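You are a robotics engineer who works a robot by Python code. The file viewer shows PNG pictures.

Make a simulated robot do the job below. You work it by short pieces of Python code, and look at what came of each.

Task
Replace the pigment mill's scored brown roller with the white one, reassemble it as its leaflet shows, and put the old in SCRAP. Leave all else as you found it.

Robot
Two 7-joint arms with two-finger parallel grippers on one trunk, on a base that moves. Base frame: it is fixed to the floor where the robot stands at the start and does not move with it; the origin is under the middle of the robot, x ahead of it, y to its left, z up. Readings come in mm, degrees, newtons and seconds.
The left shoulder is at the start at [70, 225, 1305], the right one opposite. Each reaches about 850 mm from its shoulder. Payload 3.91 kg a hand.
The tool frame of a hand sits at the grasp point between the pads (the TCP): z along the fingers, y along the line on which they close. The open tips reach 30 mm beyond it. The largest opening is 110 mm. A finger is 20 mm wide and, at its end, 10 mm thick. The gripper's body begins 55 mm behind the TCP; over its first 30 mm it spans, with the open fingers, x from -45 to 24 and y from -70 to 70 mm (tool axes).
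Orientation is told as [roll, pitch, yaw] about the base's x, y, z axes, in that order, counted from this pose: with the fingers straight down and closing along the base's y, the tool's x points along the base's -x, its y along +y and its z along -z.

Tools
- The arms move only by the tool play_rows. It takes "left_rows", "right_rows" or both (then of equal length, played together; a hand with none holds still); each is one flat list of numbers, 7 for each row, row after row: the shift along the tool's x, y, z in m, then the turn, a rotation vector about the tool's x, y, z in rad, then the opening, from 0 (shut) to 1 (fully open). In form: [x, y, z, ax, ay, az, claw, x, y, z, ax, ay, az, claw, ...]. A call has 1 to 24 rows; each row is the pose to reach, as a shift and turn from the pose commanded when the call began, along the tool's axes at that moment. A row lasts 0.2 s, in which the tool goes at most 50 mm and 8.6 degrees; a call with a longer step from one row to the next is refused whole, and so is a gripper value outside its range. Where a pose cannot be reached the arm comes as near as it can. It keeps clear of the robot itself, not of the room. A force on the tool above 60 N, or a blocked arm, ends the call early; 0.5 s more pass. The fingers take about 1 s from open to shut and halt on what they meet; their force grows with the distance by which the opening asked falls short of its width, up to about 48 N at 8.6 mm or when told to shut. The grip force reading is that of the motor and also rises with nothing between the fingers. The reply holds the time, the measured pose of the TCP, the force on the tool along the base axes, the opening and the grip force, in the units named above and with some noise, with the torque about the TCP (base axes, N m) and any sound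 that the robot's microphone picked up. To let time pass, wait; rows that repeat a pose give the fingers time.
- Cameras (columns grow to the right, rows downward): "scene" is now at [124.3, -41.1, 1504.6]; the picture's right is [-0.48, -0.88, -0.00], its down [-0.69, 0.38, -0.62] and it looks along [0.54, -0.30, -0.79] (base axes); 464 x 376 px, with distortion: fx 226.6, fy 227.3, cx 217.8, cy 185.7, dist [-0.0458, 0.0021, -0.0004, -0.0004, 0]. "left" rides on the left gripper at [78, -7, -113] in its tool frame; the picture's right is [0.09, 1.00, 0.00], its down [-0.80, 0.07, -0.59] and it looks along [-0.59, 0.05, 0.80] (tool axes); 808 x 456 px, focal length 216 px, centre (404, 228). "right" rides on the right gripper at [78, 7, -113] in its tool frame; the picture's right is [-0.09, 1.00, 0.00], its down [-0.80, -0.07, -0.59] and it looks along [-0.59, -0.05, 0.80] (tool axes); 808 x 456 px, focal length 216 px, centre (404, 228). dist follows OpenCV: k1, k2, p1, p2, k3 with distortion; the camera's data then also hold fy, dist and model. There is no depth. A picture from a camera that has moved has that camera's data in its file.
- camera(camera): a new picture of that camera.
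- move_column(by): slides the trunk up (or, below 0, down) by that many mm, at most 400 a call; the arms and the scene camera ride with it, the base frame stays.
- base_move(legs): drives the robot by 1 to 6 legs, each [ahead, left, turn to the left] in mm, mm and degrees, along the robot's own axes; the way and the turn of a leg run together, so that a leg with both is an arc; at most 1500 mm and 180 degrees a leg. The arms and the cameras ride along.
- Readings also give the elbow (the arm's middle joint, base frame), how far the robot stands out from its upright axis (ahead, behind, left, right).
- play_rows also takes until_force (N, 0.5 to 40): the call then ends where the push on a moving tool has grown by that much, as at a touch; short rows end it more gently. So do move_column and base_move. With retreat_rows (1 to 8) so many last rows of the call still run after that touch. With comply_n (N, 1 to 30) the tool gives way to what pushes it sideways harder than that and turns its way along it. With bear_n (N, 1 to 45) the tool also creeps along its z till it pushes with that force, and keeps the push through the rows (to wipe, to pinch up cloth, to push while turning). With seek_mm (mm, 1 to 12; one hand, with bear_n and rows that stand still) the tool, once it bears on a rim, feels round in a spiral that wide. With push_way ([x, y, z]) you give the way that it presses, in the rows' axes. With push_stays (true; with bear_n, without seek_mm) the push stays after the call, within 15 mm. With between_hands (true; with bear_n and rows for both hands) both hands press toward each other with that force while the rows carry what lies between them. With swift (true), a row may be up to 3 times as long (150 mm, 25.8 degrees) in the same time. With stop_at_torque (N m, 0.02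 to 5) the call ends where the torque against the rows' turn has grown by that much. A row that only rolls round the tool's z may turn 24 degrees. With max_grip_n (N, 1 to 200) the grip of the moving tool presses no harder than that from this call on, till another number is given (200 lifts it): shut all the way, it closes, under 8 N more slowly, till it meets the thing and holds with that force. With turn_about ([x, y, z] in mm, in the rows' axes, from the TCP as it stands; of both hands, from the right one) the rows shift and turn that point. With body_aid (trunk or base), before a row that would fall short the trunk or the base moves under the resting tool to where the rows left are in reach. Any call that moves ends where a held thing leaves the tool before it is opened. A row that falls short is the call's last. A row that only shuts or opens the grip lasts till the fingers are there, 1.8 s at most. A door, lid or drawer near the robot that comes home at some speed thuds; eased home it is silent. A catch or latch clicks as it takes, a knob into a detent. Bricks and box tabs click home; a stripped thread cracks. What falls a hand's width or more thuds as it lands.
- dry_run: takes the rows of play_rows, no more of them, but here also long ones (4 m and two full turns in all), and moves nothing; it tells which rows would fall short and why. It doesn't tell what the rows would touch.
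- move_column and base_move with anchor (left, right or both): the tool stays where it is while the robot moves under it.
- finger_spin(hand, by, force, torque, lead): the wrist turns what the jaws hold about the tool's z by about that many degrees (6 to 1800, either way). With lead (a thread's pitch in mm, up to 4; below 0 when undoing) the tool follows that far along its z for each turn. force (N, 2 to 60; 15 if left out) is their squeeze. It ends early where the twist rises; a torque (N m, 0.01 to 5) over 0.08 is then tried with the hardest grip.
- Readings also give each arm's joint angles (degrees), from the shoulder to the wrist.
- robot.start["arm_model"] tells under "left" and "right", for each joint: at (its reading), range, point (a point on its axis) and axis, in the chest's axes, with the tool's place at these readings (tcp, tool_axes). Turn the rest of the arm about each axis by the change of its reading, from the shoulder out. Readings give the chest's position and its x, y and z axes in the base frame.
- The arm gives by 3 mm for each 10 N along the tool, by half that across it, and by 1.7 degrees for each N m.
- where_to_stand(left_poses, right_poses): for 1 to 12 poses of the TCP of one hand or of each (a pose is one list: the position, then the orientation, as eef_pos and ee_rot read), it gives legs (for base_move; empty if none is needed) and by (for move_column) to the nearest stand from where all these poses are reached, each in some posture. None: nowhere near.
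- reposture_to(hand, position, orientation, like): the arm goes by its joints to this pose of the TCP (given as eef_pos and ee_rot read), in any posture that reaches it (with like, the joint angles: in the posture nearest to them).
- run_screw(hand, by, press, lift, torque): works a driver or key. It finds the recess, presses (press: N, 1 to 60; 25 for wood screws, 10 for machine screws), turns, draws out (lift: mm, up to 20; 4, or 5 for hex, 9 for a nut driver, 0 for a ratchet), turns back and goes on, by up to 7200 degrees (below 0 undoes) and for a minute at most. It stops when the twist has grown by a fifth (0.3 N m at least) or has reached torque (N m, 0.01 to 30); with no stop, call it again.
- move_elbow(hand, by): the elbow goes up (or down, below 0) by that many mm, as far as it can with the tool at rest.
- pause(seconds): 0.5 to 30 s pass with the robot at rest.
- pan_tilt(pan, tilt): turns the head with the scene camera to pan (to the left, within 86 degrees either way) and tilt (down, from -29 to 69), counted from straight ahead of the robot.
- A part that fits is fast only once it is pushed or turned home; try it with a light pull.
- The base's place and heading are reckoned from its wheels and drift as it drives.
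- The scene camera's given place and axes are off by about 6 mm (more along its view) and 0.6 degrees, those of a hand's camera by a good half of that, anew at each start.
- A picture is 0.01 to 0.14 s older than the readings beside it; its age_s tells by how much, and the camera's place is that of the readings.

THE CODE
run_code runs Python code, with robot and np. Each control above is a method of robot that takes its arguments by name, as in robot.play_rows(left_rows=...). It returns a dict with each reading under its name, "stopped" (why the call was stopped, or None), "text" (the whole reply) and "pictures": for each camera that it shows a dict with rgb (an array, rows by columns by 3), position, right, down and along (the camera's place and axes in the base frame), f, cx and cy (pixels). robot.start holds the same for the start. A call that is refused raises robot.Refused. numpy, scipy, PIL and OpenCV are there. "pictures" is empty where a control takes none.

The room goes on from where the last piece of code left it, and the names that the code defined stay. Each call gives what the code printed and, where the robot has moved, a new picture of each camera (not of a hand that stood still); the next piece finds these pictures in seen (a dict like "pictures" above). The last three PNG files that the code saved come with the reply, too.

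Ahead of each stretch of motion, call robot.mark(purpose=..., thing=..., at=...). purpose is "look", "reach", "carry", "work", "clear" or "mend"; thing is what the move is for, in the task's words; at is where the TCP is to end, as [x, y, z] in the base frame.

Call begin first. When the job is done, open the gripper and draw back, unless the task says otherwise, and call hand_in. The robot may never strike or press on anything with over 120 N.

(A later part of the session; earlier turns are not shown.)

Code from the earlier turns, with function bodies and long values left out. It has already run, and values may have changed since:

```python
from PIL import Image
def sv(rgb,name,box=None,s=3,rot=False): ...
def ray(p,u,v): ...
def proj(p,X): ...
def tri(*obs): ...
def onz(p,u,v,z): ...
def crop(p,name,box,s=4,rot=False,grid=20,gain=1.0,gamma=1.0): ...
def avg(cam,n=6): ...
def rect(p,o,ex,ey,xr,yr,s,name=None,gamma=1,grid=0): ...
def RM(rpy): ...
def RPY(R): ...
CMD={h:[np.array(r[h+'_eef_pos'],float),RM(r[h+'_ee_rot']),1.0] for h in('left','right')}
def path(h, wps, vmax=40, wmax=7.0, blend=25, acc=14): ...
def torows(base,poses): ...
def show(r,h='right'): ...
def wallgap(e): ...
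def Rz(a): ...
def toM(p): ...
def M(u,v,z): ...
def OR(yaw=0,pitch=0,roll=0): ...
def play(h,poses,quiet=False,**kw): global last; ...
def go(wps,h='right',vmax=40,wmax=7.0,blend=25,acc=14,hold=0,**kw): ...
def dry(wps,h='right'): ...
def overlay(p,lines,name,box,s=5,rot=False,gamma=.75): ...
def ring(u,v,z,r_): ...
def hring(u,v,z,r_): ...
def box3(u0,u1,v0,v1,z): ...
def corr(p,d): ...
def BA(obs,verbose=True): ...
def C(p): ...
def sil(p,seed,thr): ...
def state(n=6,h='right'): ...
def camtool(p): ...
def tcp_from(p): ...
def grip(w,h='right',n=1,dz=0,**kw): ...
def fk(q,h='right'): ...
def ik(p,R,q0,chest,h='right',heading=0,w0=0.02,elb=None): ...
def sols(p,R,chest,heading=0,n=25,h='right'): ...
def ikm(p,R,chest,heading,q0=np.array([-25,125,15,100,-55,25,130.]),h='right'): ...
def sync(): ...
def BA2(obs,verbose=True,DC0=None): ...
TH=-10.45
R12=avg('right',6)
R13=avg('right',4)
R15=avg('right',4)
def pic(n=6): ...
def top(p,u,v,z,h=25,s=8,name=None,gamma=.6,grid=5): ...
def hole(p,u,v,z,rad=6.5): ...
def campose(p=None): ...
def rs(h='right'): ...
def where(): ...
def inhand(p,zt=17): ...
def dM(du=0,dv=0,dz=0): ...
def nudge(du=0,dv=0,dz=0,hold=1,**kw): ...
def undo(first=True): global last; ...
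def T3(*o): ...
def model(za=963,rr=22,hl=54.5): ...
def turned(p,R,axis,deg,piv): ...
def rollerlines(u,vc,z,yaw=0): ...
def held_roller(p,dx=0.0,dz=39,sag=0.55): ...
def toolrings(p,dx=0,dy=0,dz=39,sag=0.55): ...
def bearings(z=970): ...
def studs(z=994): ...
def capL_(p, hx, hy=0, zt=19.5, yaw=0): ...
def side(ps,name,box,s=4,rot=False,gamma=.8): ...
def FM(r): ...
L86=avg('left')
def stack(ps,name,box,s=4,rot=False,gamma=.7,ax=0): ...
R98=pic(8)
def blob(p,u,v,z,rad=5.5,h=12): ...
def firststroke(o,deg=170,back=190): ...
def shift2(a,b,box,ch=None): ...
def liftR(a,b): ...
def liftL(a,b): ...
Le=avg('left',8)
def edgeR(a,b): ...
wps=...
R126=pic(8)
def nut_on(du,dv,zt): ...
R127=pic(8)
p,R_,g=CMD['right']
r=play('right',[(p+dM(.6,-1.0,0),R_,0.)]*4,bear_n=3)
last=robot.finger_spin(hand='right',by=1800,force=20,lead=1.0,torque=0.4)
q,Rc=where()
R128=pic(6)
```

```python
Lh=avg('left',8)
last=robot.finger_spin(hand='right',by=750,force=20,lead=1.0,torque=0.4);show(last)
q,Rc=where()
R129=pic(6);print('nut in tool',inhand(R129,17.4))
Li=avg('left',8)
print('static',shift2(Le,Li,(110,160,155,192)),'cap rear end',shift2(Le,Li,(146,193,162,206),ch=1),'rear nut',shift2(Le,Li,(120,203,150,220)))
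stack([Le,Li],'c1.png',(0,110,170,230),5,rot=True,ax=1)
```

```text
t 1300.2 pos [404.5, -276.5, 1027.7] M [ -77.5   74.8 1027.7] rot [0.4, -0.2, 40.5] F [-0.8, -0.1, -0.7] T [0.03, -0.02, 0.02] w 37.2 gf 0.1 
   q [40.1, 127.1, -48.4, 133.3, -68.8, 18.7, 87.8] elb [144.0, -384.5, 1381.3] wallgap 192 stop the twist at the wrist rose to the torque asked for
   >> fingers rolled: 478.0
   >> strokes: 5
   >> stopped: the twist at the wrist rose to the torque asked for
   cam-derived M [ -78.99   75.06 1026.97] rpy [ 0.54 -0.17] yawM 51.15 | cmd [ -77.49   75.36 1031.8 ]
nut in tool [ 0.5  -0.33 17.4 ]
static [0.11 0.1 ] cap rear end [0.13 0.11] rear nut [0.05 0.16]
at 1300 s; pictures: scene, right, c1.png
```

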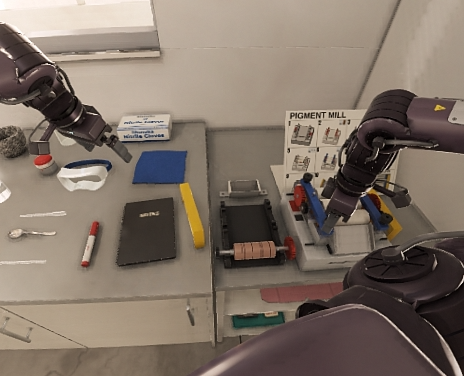

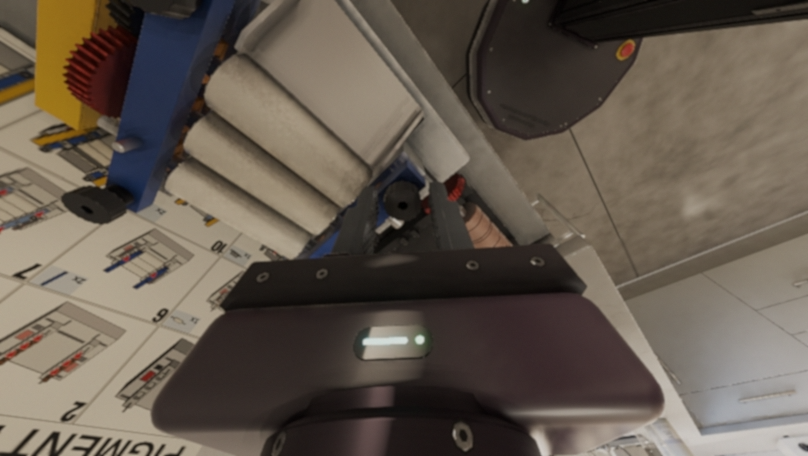

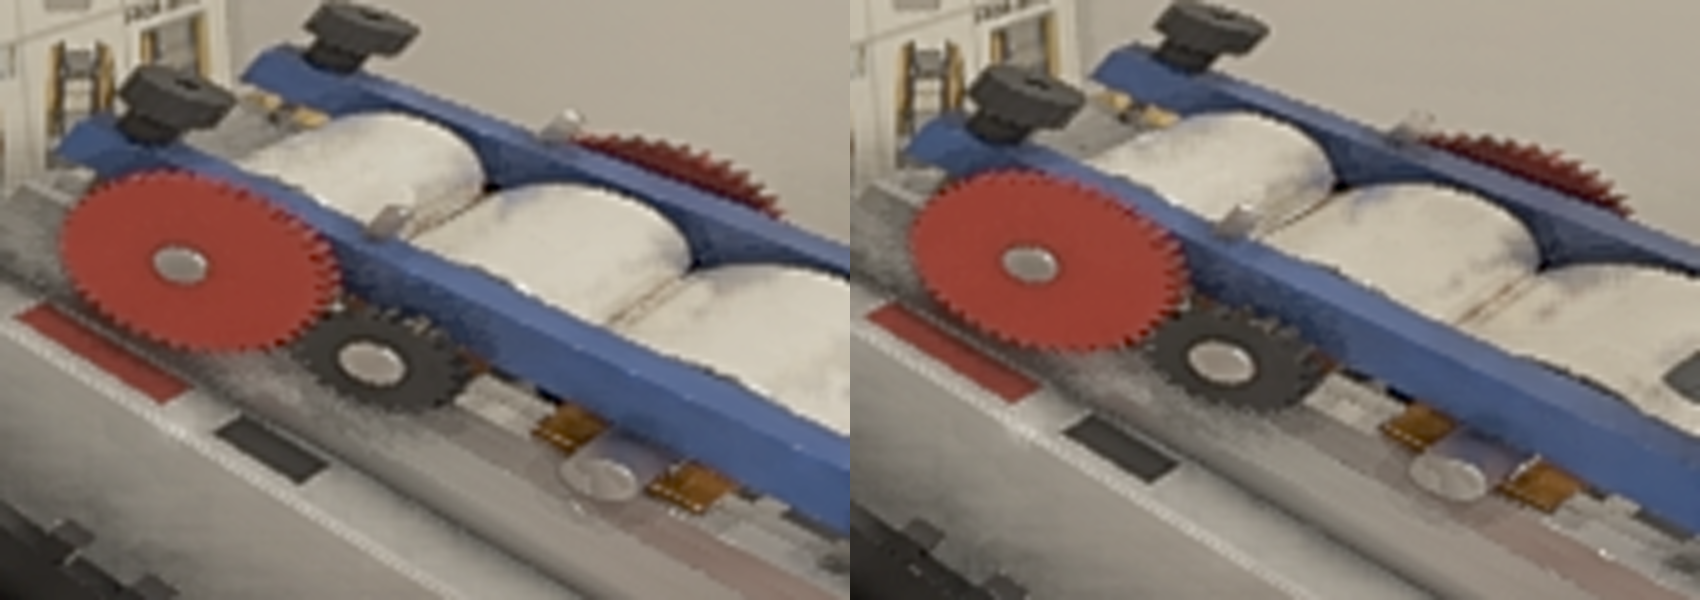

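```python
CMD['right'][2]=37/110;rs()
robot.mark(purpose='reach',thing='cap nut (rear left)',at=M(80,75,1025).tolist())
p=toM(CMD['right'][0])
wps=[(M(p[0],p[1],1053),OR(56),39),(M(0,75,1062),OR(115),39),(M(80,74.5,1056),OR(175),39),(M(80,74.5,1042),OR(180),39)]
r=go(wps,acc=9,wmax=7.8,hold=1)
q,Rc=where()
R130=pic(6);h=hole(R130,80,75,1008);off=h-toM(q)[:2];print(h,'offset',off)
if np.hypot(*off)<4:
    r=go([(M(80+off[0],74.5+off[1],1025.5),OR(180),36)],vmax=9,acc=6,hold=1,until_force=6)
    q,Rc=where()
    R131=pic(6);o=inhand(R131,q[2]-1008);print('nut in tool',o)
```

```text
t 1304.9 pos [560.2, -306.2, 1043.4] M [  81.    73.8 1043.4] rot [0.0, 0.4, 169.6] F [-0.1, -0.1, -0.7] T [0.01, -0.03, -0.03] w 39.0 gf 0.1 
   q [-8.3, 129.0, -16.7, 101.0, -55.4, 32.3, -43.0] elb [277.0, -326.9, 1424.3] wallgap 274 stop None
   >> right joints allow a turn about the tool's z of: [220.0, -140.0]
   cam-derived M [  80.56   74.51 1042.39] rpy [0.11 0.3 ] yawM 180.08 | cmd [  80.    74.5 1042. ]
[80.37 75.29] offset [-0.19  0.77]
t 1306.2 pos [560.4, -304.6, 1026.2] M [  80.9   75.4 1026.2] rot [0.1, 0.1, 169.5] F [-0.5, -1.0, -0.4] T [-0.01, 0.02, -0.01] w 37.9 gf 0.2 
   q [-10.3, 127.5, -16.3, 100.8, -54.3, 30.6, -42.5] elb [286.1, -329.5, 1410.7] wallgap 273 stop None
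   >> right joints allow a turn about the tool's z of: [220.0, -140.0]
   cam-derived M [  79.7    73.88 1025.32] rpy [0.13 0.2 ] yawM 179.99 | cmd [  79.81   75.27 1025.5 ]
nut in tool [-0.61 -0.58 17.31]
at 1306 s; pictures: scene, right
```

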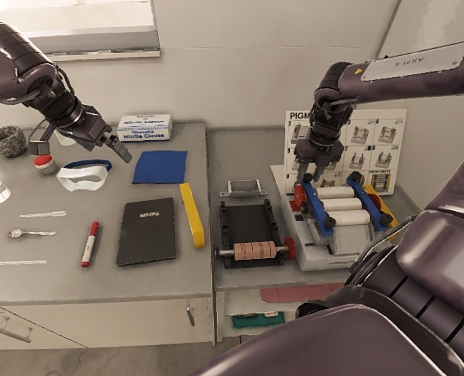

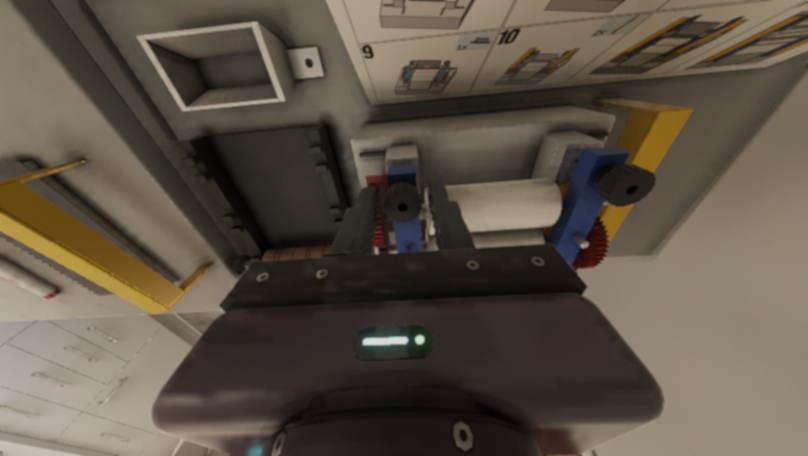

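```python
robot.mark(purpose='work',thing='cap nut (rear left)',at=M(80,75,1025).tolist())
r=grip(0,max_grip_n=45,quiet=True)
p,R_,g=CMD['right']
ang=np.r_[3,np.arange(9,176,7.5)]
r=play('right',[(p+[0,0,-a/360],Rz(-a)@R_,0.) for a in ang],stop_at_torque=0.4);FM(r)
where()
Lj=avg('left',8);liftL(L86,Lj)
```

```text
t 1312.5 pos [562.1, -305.5, 1024.2] M [  82.8   74.8 1024.2] rot [-0.1, -0.1, -4.1] F [1.1, -2.6, 0.5] T [-0.16, -0.1, 0.25] w 23.9 gf 47.5 
   q [-7.7, 115.8, -7.4, 97.9, -70.5, 22.8, 124.2] elb [281.0, -366.2, 1365.4] wallgap 236 stop None
   >> right joints allow a turn about the tool's z of: [50.0, -320.0]
   F(M) [ 1.6 -2.4  0.5] T(M) [-0.14 -0.13  0.25]
   cam-derived M [  80.01   76.08 1024.23] rpy [-0.15 -0.08] yawM 6.2 | cmd [  79.81   75.27 1025.02]
static [-0.02 -0.38] cap centre line dy 0.25
at 1312 s; pictures: scene, right
```

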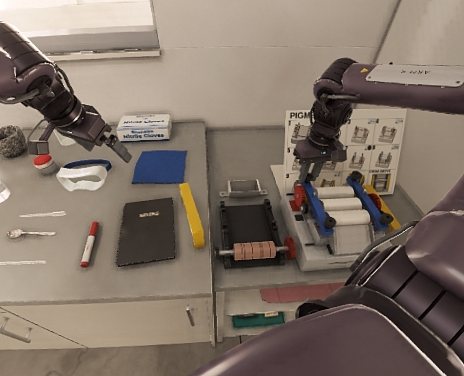

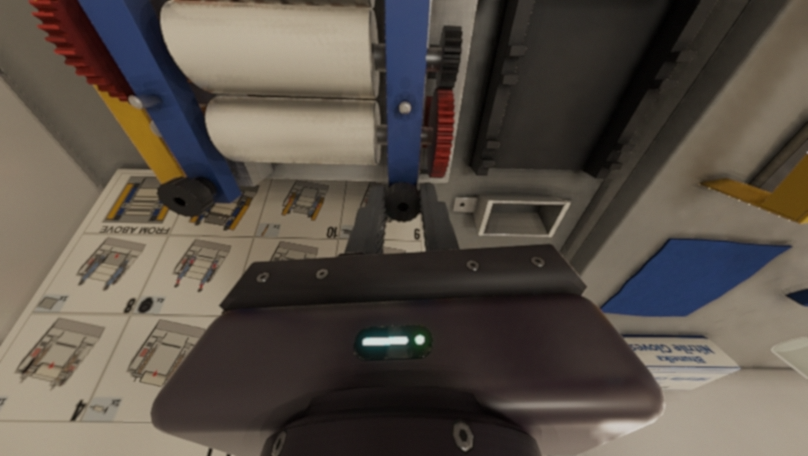

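```python
p,R_,g=CMD['right']
r=play('right',[(p,Rz(-a)@R_,0.) for a in np.arange(2,42,3)],stop_at_torque=0.18);FM(r)
where()
Lk=avg('left',8);liftL(L86,Lk)
```

```text
t 1317.6 pos [561.8, -306.0, 1024.3] M [  82.6   74.3 1024.3] rot [0.0, -0.3, -44.7] F [4.3, -3.8, -1.4] T [-0.13, 0.0, 0.43] w 23.9 gf 48.0 
   q [-6.7, 113.0, -5.7, 97.5, -73.7, 20.5, 163.5] elb [276.8, -368.9, 1354.5] wallgap 233 stop None
   >> right joints allow a turn about the tool's z of: [10.0, -360.0]
   F(M) [ 4.9 -3.  -1.4] T(M) [-0.13 -0.02  0.43]
   cam-derived M [  80.09   75.77 1023.82] rpy [-0.02 -0.23] yawM -34.24 | cmd [  79.81   75.27 1025.02]
static [-0.24 -0.26] cap centre line dy 0.19
at 1318 s; pictures: scene, right
```

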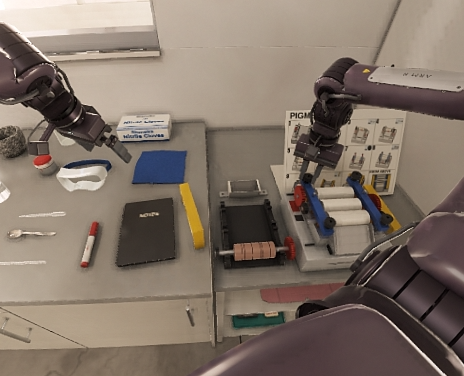

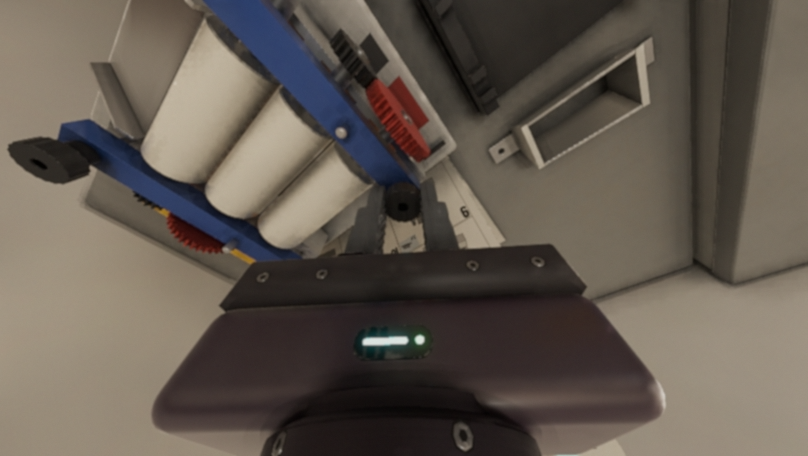

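```python
robot.mark(purpose='clear',thing='cap nut (rear left)',at=M(80,75,1052).tolist())
r=grip(38,quiet=True)
rs()
for k in ('R12','R13','R14','R15','R16','R17'):
    t,Rc=campose(globals()[k]);print(k,toM(t).round(1),(RPY(Rc)-[0,0,TH]).round(1))
robot.mark(purpose='reach',thing='hopper',at=M(169,240,895).tolist())
p=toM(CMD['right'][0])
wps=[(M(p[0],p[1],1053),OR(-29),42),(M(110,165,1055),OR(35),62),(M(165,236,1005),OR(85),78),(M(169,240,955),OR(90),78)]
dry(wps)
r=go(wps,acc=9,wmax=7.5,hold=1)
q,Rc=where()
R132=pic(6)
```

```text
R12 [  21.6   -1.2 1032. ] [-0.2  0.  90. ]
R13 [  23.1   -1.  1053.9] [-0.2 -0.  90. ]
R14 [169.3 238.  913.4] [-0.2  0.  90. ]
R15 [168.3 239.7 891.6] [-0. -0. 90.]
R16 [  79.4   74.8 1050.3] [-0.2 -0.  90.1]
R17 [  81.    74.1 1024.4] [ 0.3 -0.1 89.8]
every row is in reach
t 1324.3 pos [679.8, -162.2, 957.5] M [172.5 237.1 957.5] rot [-0.1, -0.4, 78.4] F [-0.5, 0.7, 0.4] T [0.0, 0.0, 0.0] w 77.9 gf 0.1 
   q [-54.7, 141.2, 17.2, 78.7, -45.2, 35.0, 66.3] elb [411.8, -227.6, 1360.8] wallgap 397 stop None
   >> right joints allow a turn about the tool's z of: [120.0, -240.0]
   cam-derived M [170.89 236.57 957.15] rpy [ 0.03 -0.41] yawM 88.81 | cmd [169. 240. 955.]
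at 1324 s; pictures: scene, right
```

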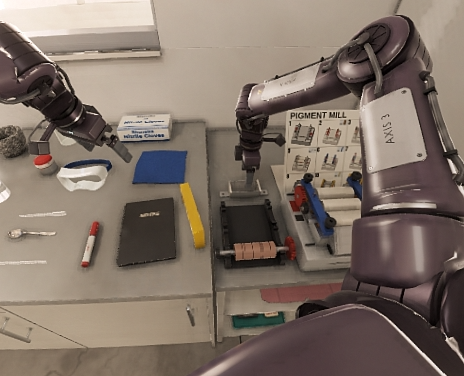

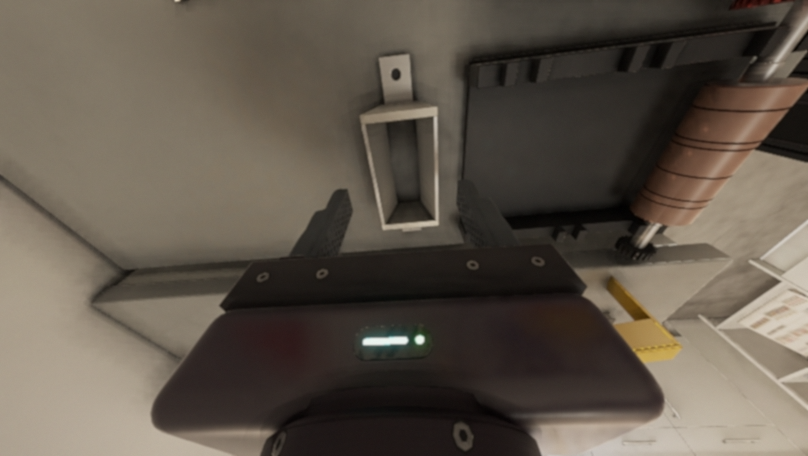

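```python
side([R12,R13,R15],'c1.png',(320,20,500,260),3)
for k in ('R15','R132'):
    p_=globals()[k];print(k,hole(p_,169,165,855))
Image.fromarray(np.hstack([top(R15,169,220,886,70,5,grid=10),top(R132,169,220,886,70,5,grid=10)])).save('c2.png')
```

```text
R15 [168.56 165.08]
R132 [169.7  164.77]
at 1324 s; pictures: c1.png, c2.png
```

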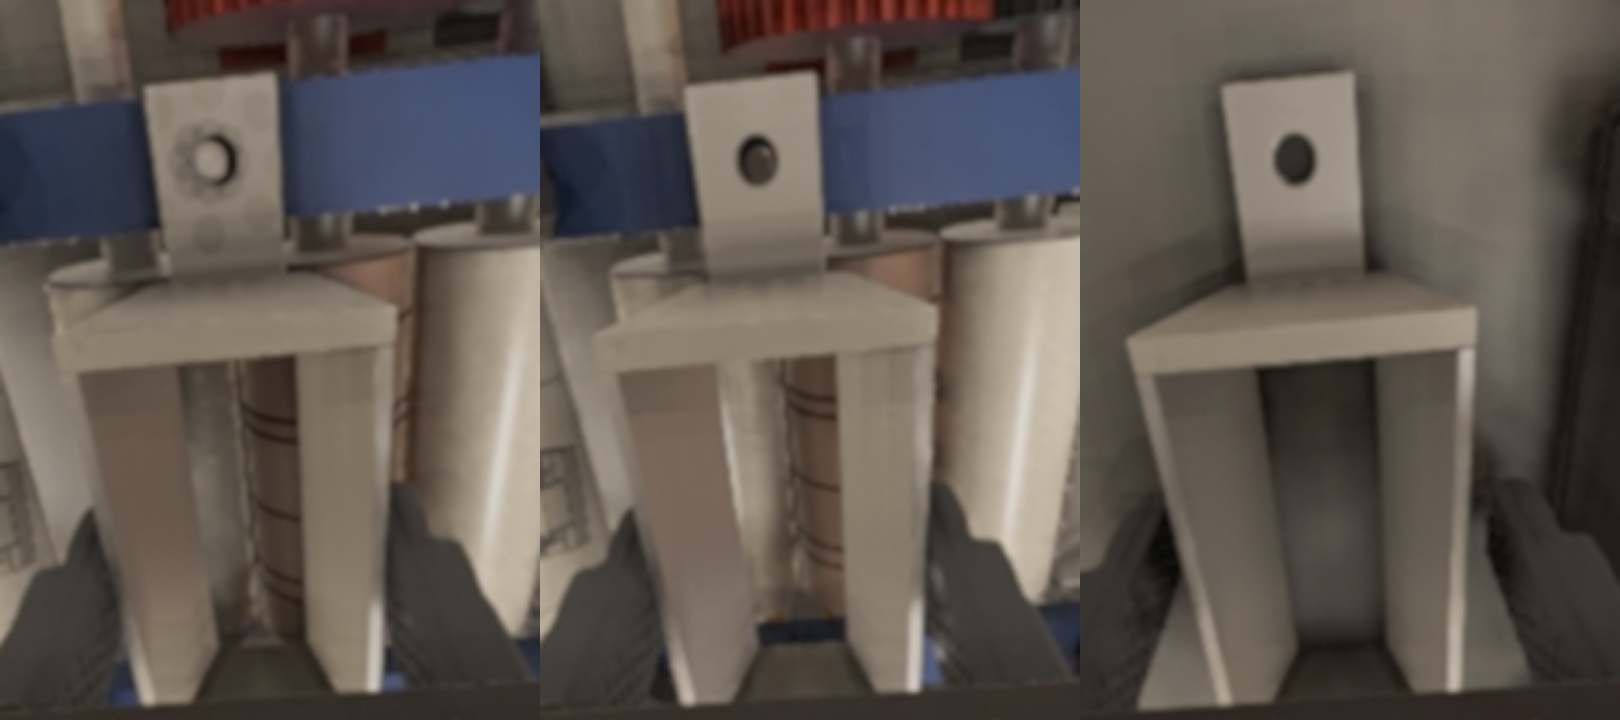

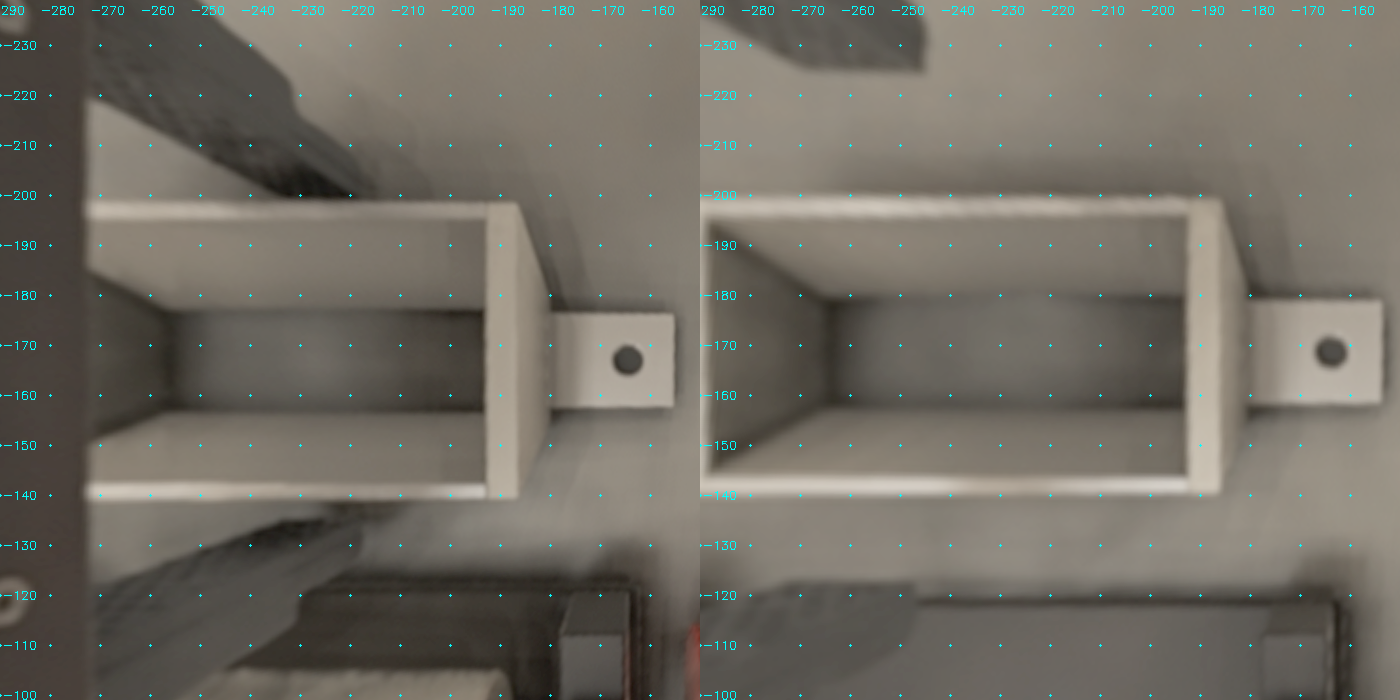

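```python
r=go([(M(168.6,241,925),OR(90.5),76),(M(168.6,241,892.5),OR(90.5),74)],vmax=14,acc=7,blend=8,hold=1,until_force=6)
q,Rc=where()
R133=pic(6)
h=hole(R133,169,165,855);print(h,'hole rel TCP',h-toM(q)[:2],'ref',hole(R15,169,165,855)-toM(campose(R15)[0])[:2])
side([R15,R133],'c1.png',(320,20,500,260),4)
```

```text
t 1327.4 pos [680.1, -159.4, 893.6] M [172.3 239.9 893.6] rot [-0.3, 0.0, 79.0] F [1.2, 0.5, 0.3] T [-0.01, 0.01, 0.0] w 73.8 gf 0.1 
   q [-64.5, 141.6, 19.2, 75.2, -39.8, 30.9, 67.9] elb [428.9, -219.5, 1327.7] wallgap 409 stop None
   >> right joints allow a turn about the tool's z of: [100.0, -240.0]
   cam-derived M [171.33 239.18 894.43] rpy [-0.3   0.08] yawM 89.46 | cmd [168.6 241.  892.5]
[169.6  165.97] hole rel TCP [ -1.73 -73.21] ref [  0.26 -74.63]
at 1327 s; pictures: scene, right, c1.png
```

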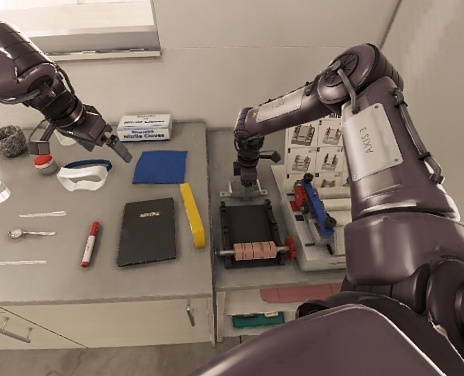

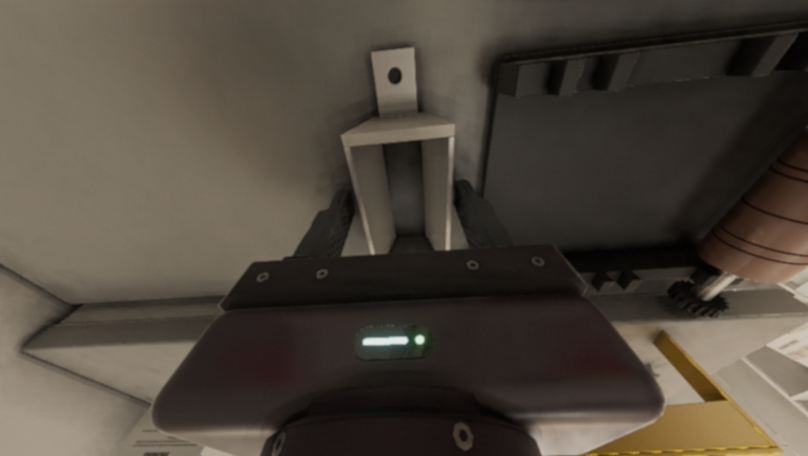

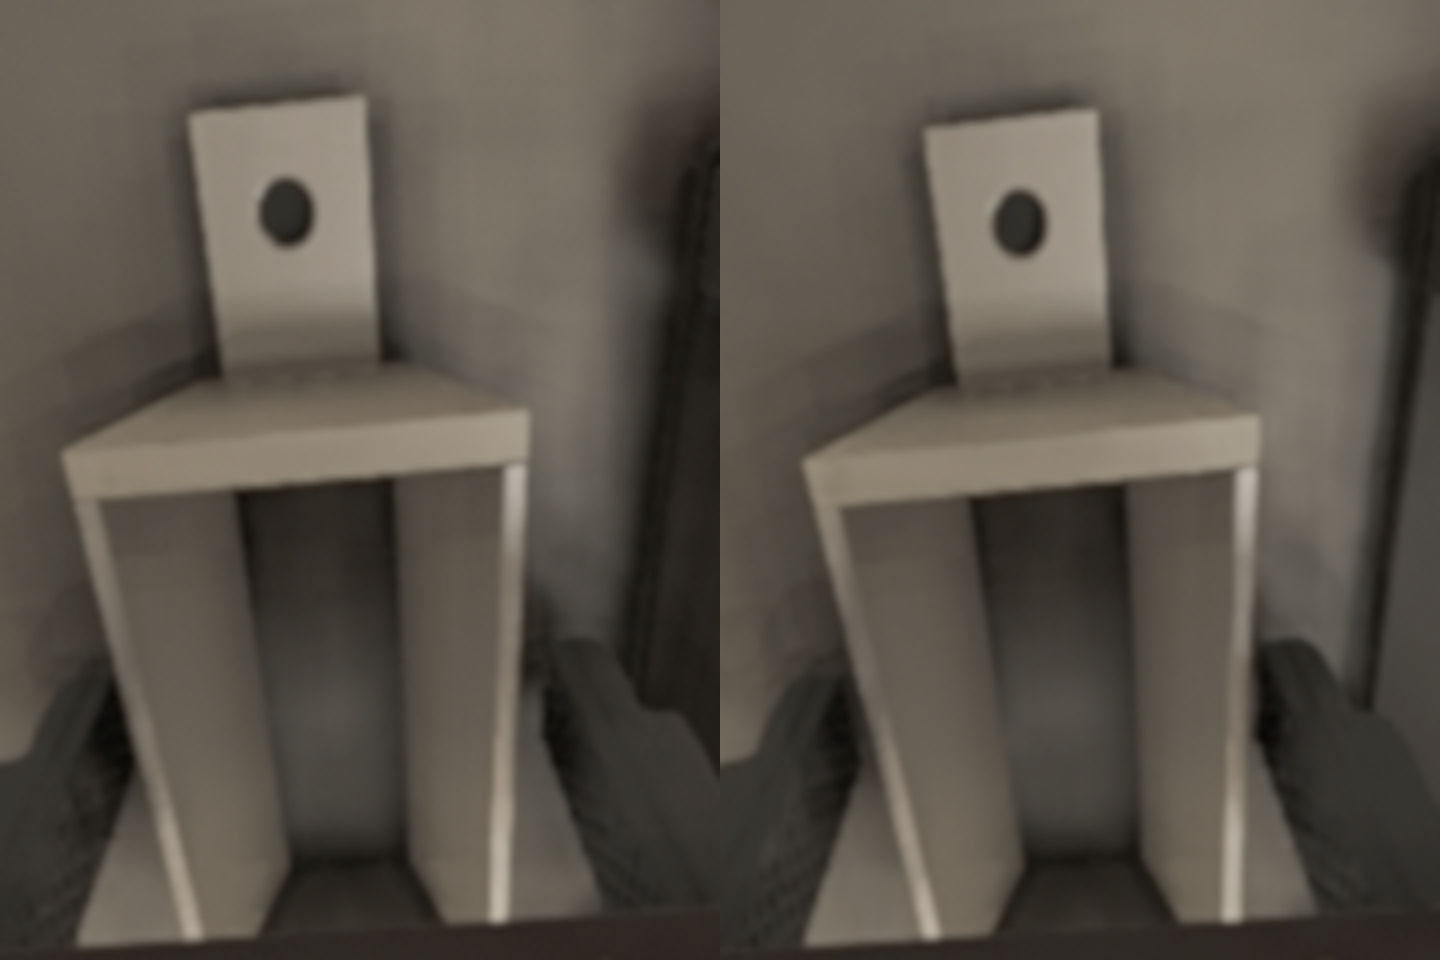

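```python
r=grip(0,max_grip_n=25);FM(r)
if 54<r['right_width']<60:
    robot.mark(purpose='carry',thing='hopper',at=M(23,0,1034).tolist())
    wps=[(M(167,240,960),OR(90.3),None),(M(135,215,1060),OR(90),None),(M(60,100,1088),OR(90),None),(M(25,6,1082),OR(90),None),(M(22.5,-1,1054),OR(90),None)]
    dry(wps)
    r=go(wps,acc=9,hold=2)
    q,Rc=where();FM(r)
    R134=pic(8)
    side([R13,R134],'c1.png',(320,20,500,260),4)
    side([R12,R13,R134],'c2.png',(375,55,410,92),16,gamma=.6)
```

```text
t 1328.8 pos [680.3, -159.8, 895.0] M [172.6 239.5 895. ] rot [0.1, -0.1, 79.0] F [0.1, 0.1, 0.6] T [-0.09, -0.04, -0.05] w 57.2 gf 22.5 
   q [-64.8, 141.8, 19.2, 74.6, -39.8, 31.5, 67.7] elb [430.1, -219.7, 1326.1] wallgap 409 stop None
   >> right joints allow a turn about the tool's z of: [100.0, -240.0]
   F(M) [0.1 0.1 0.6] T(M) [-0.08 -0.06 -0.05]
every row is in reach
t 1332.4 pos [486.3, -369.4, 1054.7] M [  19.8   -1.8 1054.7] rot [-0.1, -0.3, 78.5] F [-0.9, 0.0, -2.3] T [-0.02, -0.01, -0.02] w 57.2 gf 23.2 
   q [20.4, 126.0, -38.6, 106.5, -66.2, 28.2, 33.7] elb [196.3, -365.8, 1403.2] wallgap 220 stop None
   >> right joints allow a turn about the tool's z of: [140.0, -220.0]
   cam-derived M [  18.23   -1.34 1054.5 ] rpy [ 0.01 -0.29] yawM 88.95 | cmd [  22.5   -1.  1054. ]
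   F(M) [-0.9 -0.2 -2.3] T(M) [-0.02 -0.01 -0.02]
at 1332 s; pictures: scene, right, c1.png, c2.png
```

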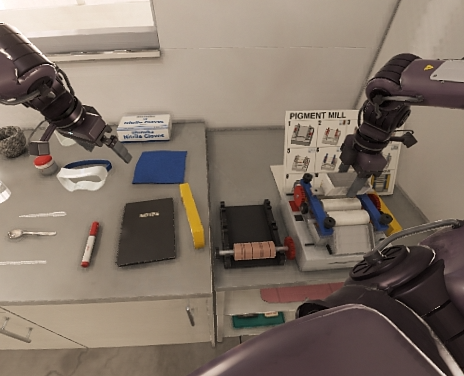

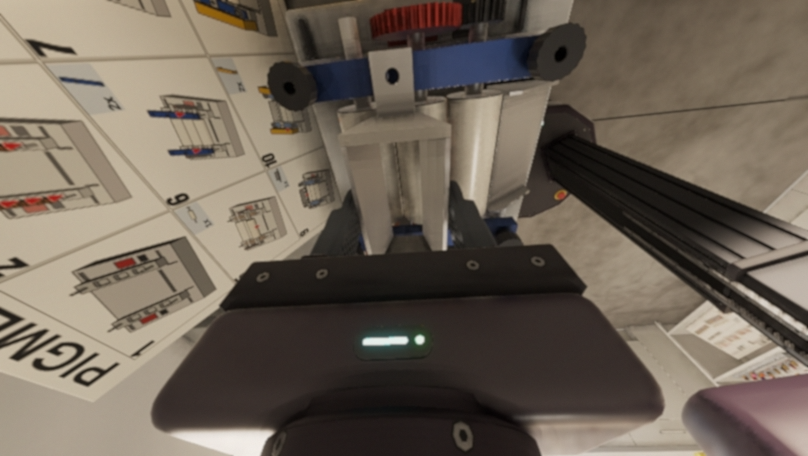

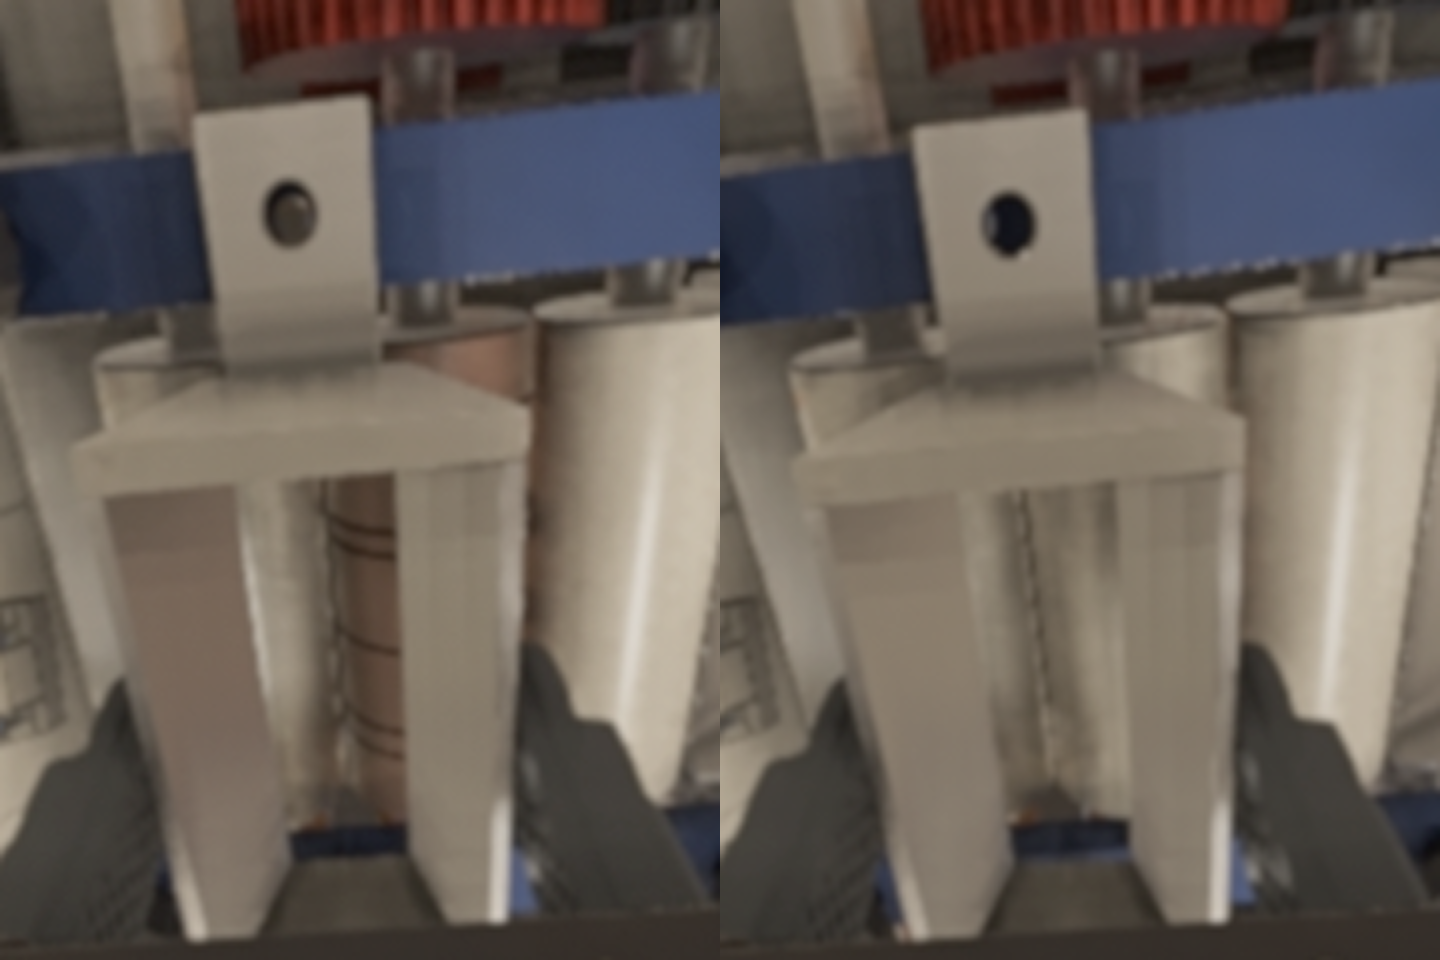

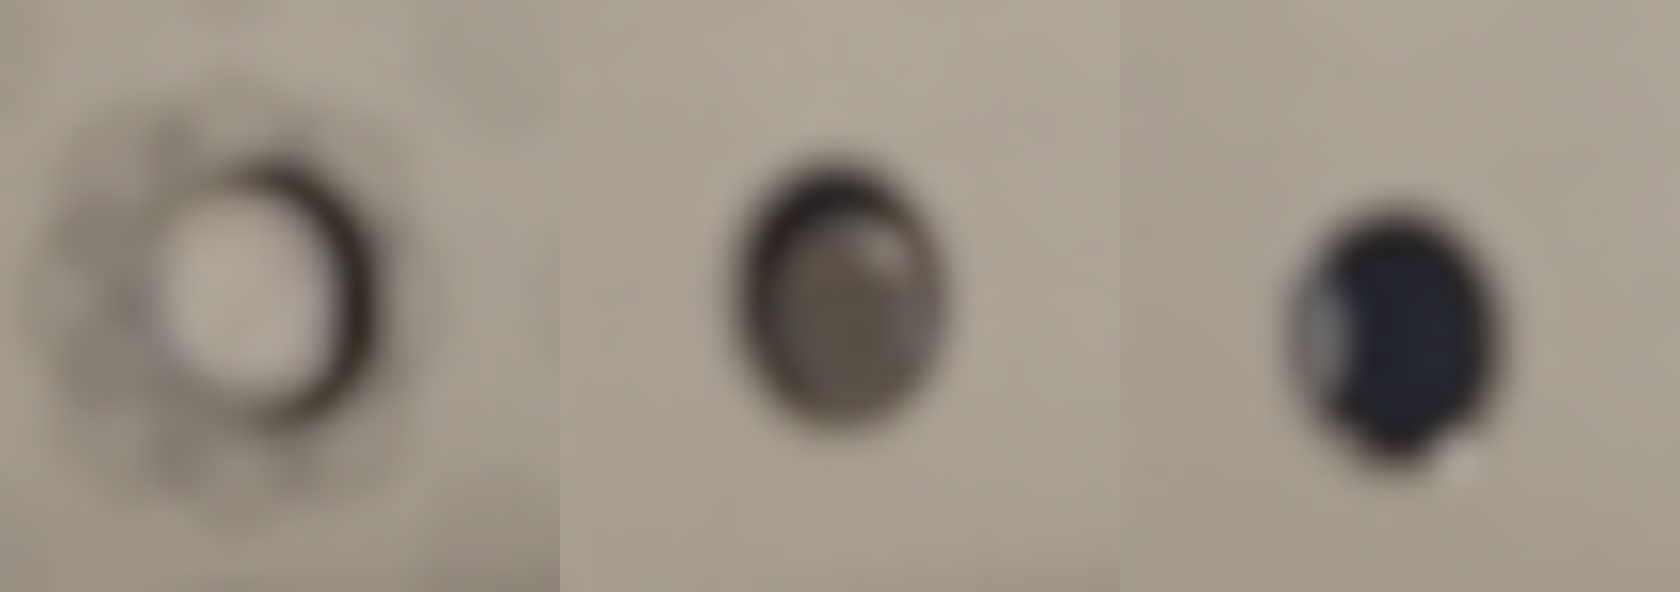

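```python
p,R_,g=CMD['right']
R2=OR(91.05)
r=play('right',[(p+dM(2,0,-1),OR(90.6),0.),(p+dM(3.8,0,-3),R2,0.),(p+dM(3.8,0,-4),R2,0.),(p+dM(3.8,0,-4),R2,0.)])
q,Rc=where();FM(r)
R135=pic(8)
side([R13,R135],'c1.png',(320,20,500,260),4)
side([R13,R134,R135],'c2.png',(375,55,410,92),16,gamma=.6)
```

```text
t 1333.3 pos [490.2, -369.9, 1052.6] M [  23.7   -1.6 1052.6] rot [0.1, -0.3, 79.4] F [-0.5, 0.4, -2.1] T [0.0, -0.01, 0.0] w 57.2 gf 23.4 
   q [19.0, 125.2, -37.7, 105.4, -66.1, 28.1, 32.7] elb [202.9, -368.9, 1400.9] wallgap 218 stop None
   >> right joints allow a turn about the tool's z of: [140.0, -220.0]
   cam-derived M [  23.48   -2.55 1052.16] rpy [ 0.15 -0.28] yawM 89.83 | cmd [  26.3   -1.  1050. ]
   F(M) [-0.6  0.3 -2.1] T(M) [ 0.   -0.01  0.  ]
at 1333 s; pictures: scene, right, c1.png, c2.png
```

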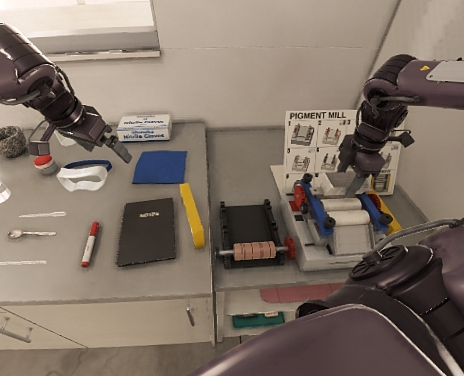

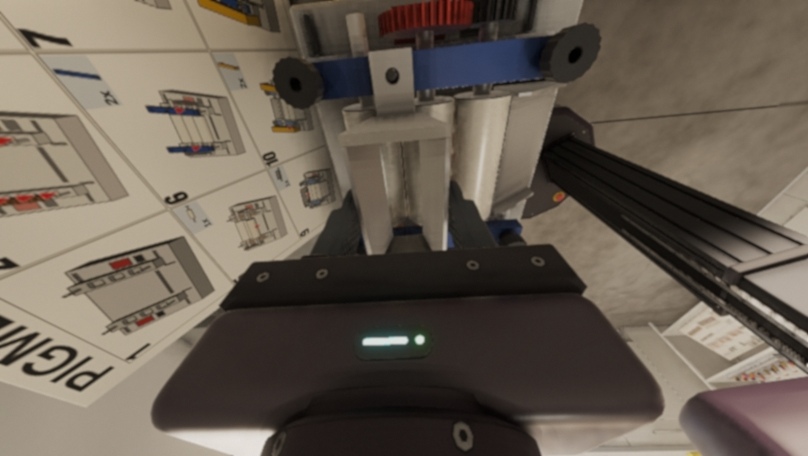

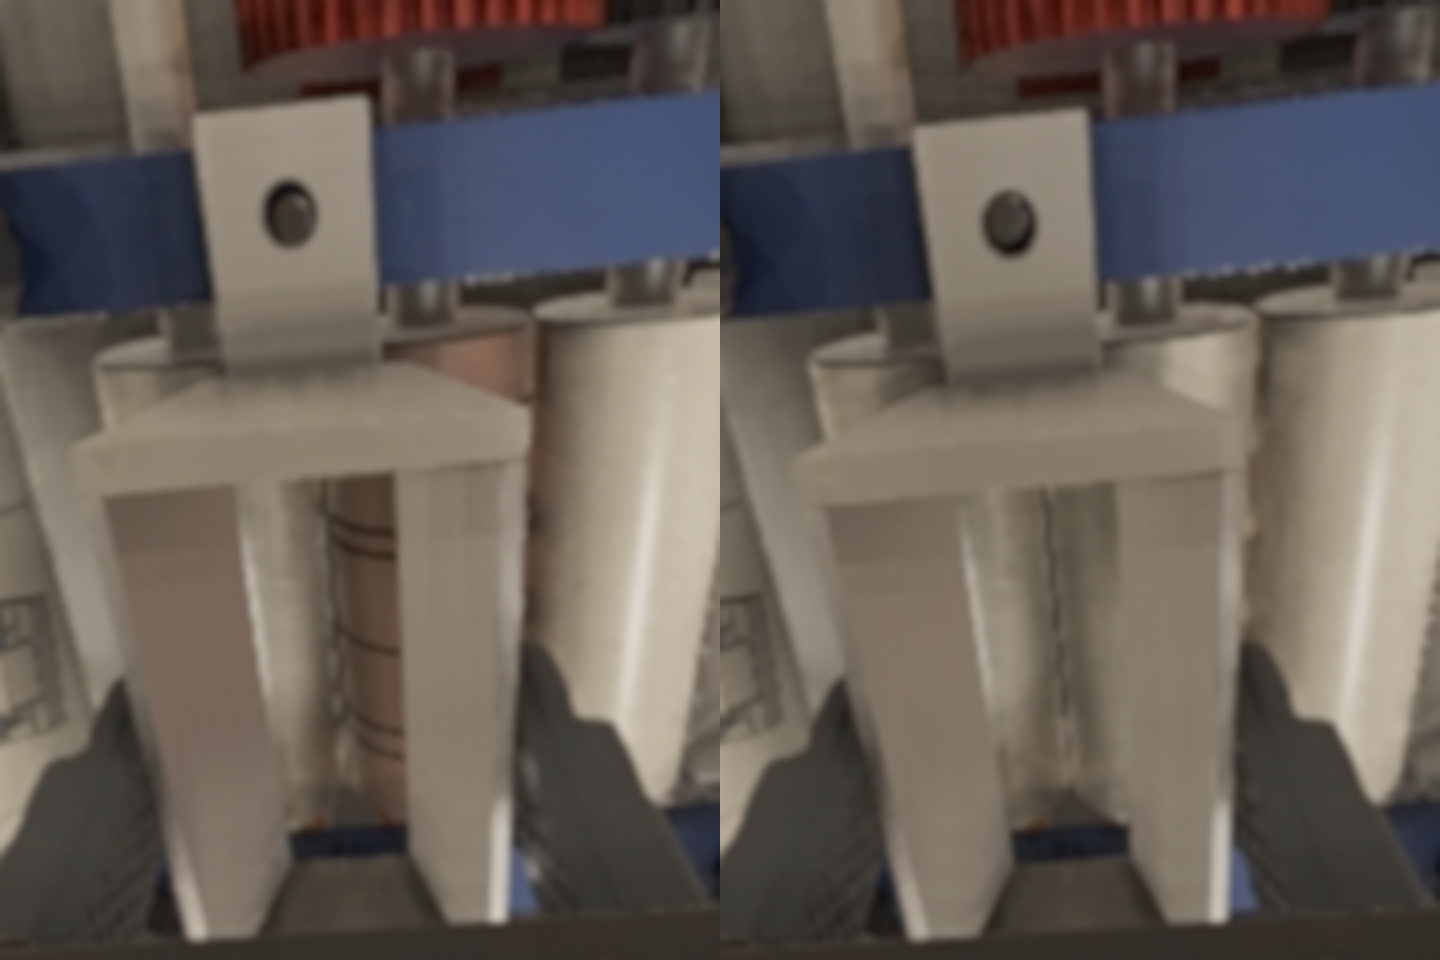

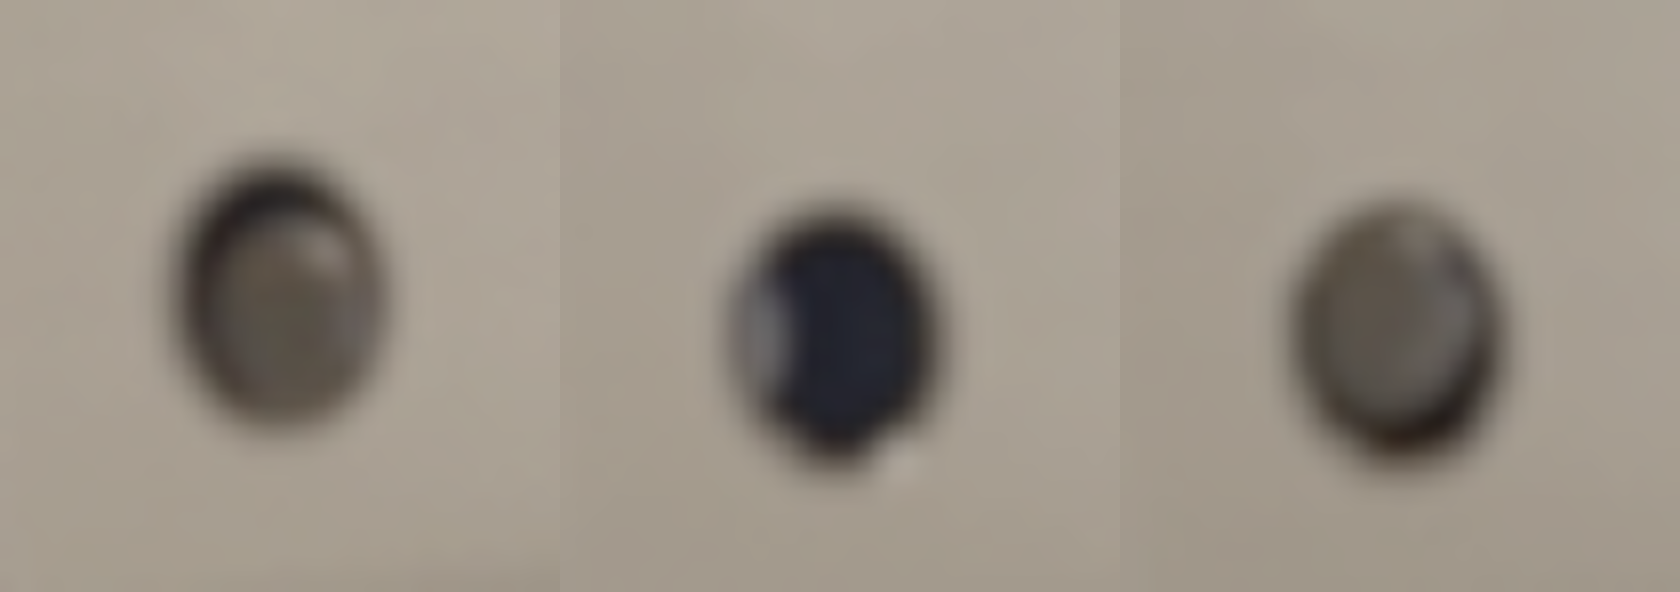

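```python
p,R_,g=CMD['right']
r=play('right',[(p+dM(.3,-.8,-d),R_,0.) for d in (1,3,5.5,8,10.5,13,15.5,18,20,22)],until_force=6)
q,Rc=where();FM(r)
R136=pic(8)
side([R12,R136],'c1.png',(320,20,500,260),4)
Lm=avg('left',8);stack([Lk,Lm],'c2.png',(0,140,170,260),5,rot=True,ax=1)
```

```text
t 1335.2 pos [491.9, -371.5, 1042.3] M [  25.7   -2.8 1042.3] rot [0.2, -0.3, 79.5] F [-0.4, -3.0, -2.1] T [-0.12, -0.02, 0.0] w 57.2 gf 23.3 
   q [18.4, 124.0, -38.3, 104.8, -65.3, 27.1, 32.6] elb [205.2, -369.3, 1396.8] wallgap 218 stop stopped in row 7 (right hand): the force on the tool changed by as much as was asked; the commanded pose now lies on the row's line, as far along as the tool got
   >> right joints allow a turn about the tool's z of: [140.0, -220.0]
   >> stopped in row 7 (right hand): the force on the tool changed by as much as was asked; the commanded pose now lies on the row's line, as far along as the tool got
   cam-derived M [  24.68   -4.51 1041.13] rpy [ 0.16 -0.33] yawM 89.96 | cmd [  25.71   -2.82 1042.3 ]
   F(M) [ 0.2 -3.  -2.1] T(M) [-0.11 -0.04  0.  ]
at 1335 s; pictures: scene, right, c1.png, c2.png
```

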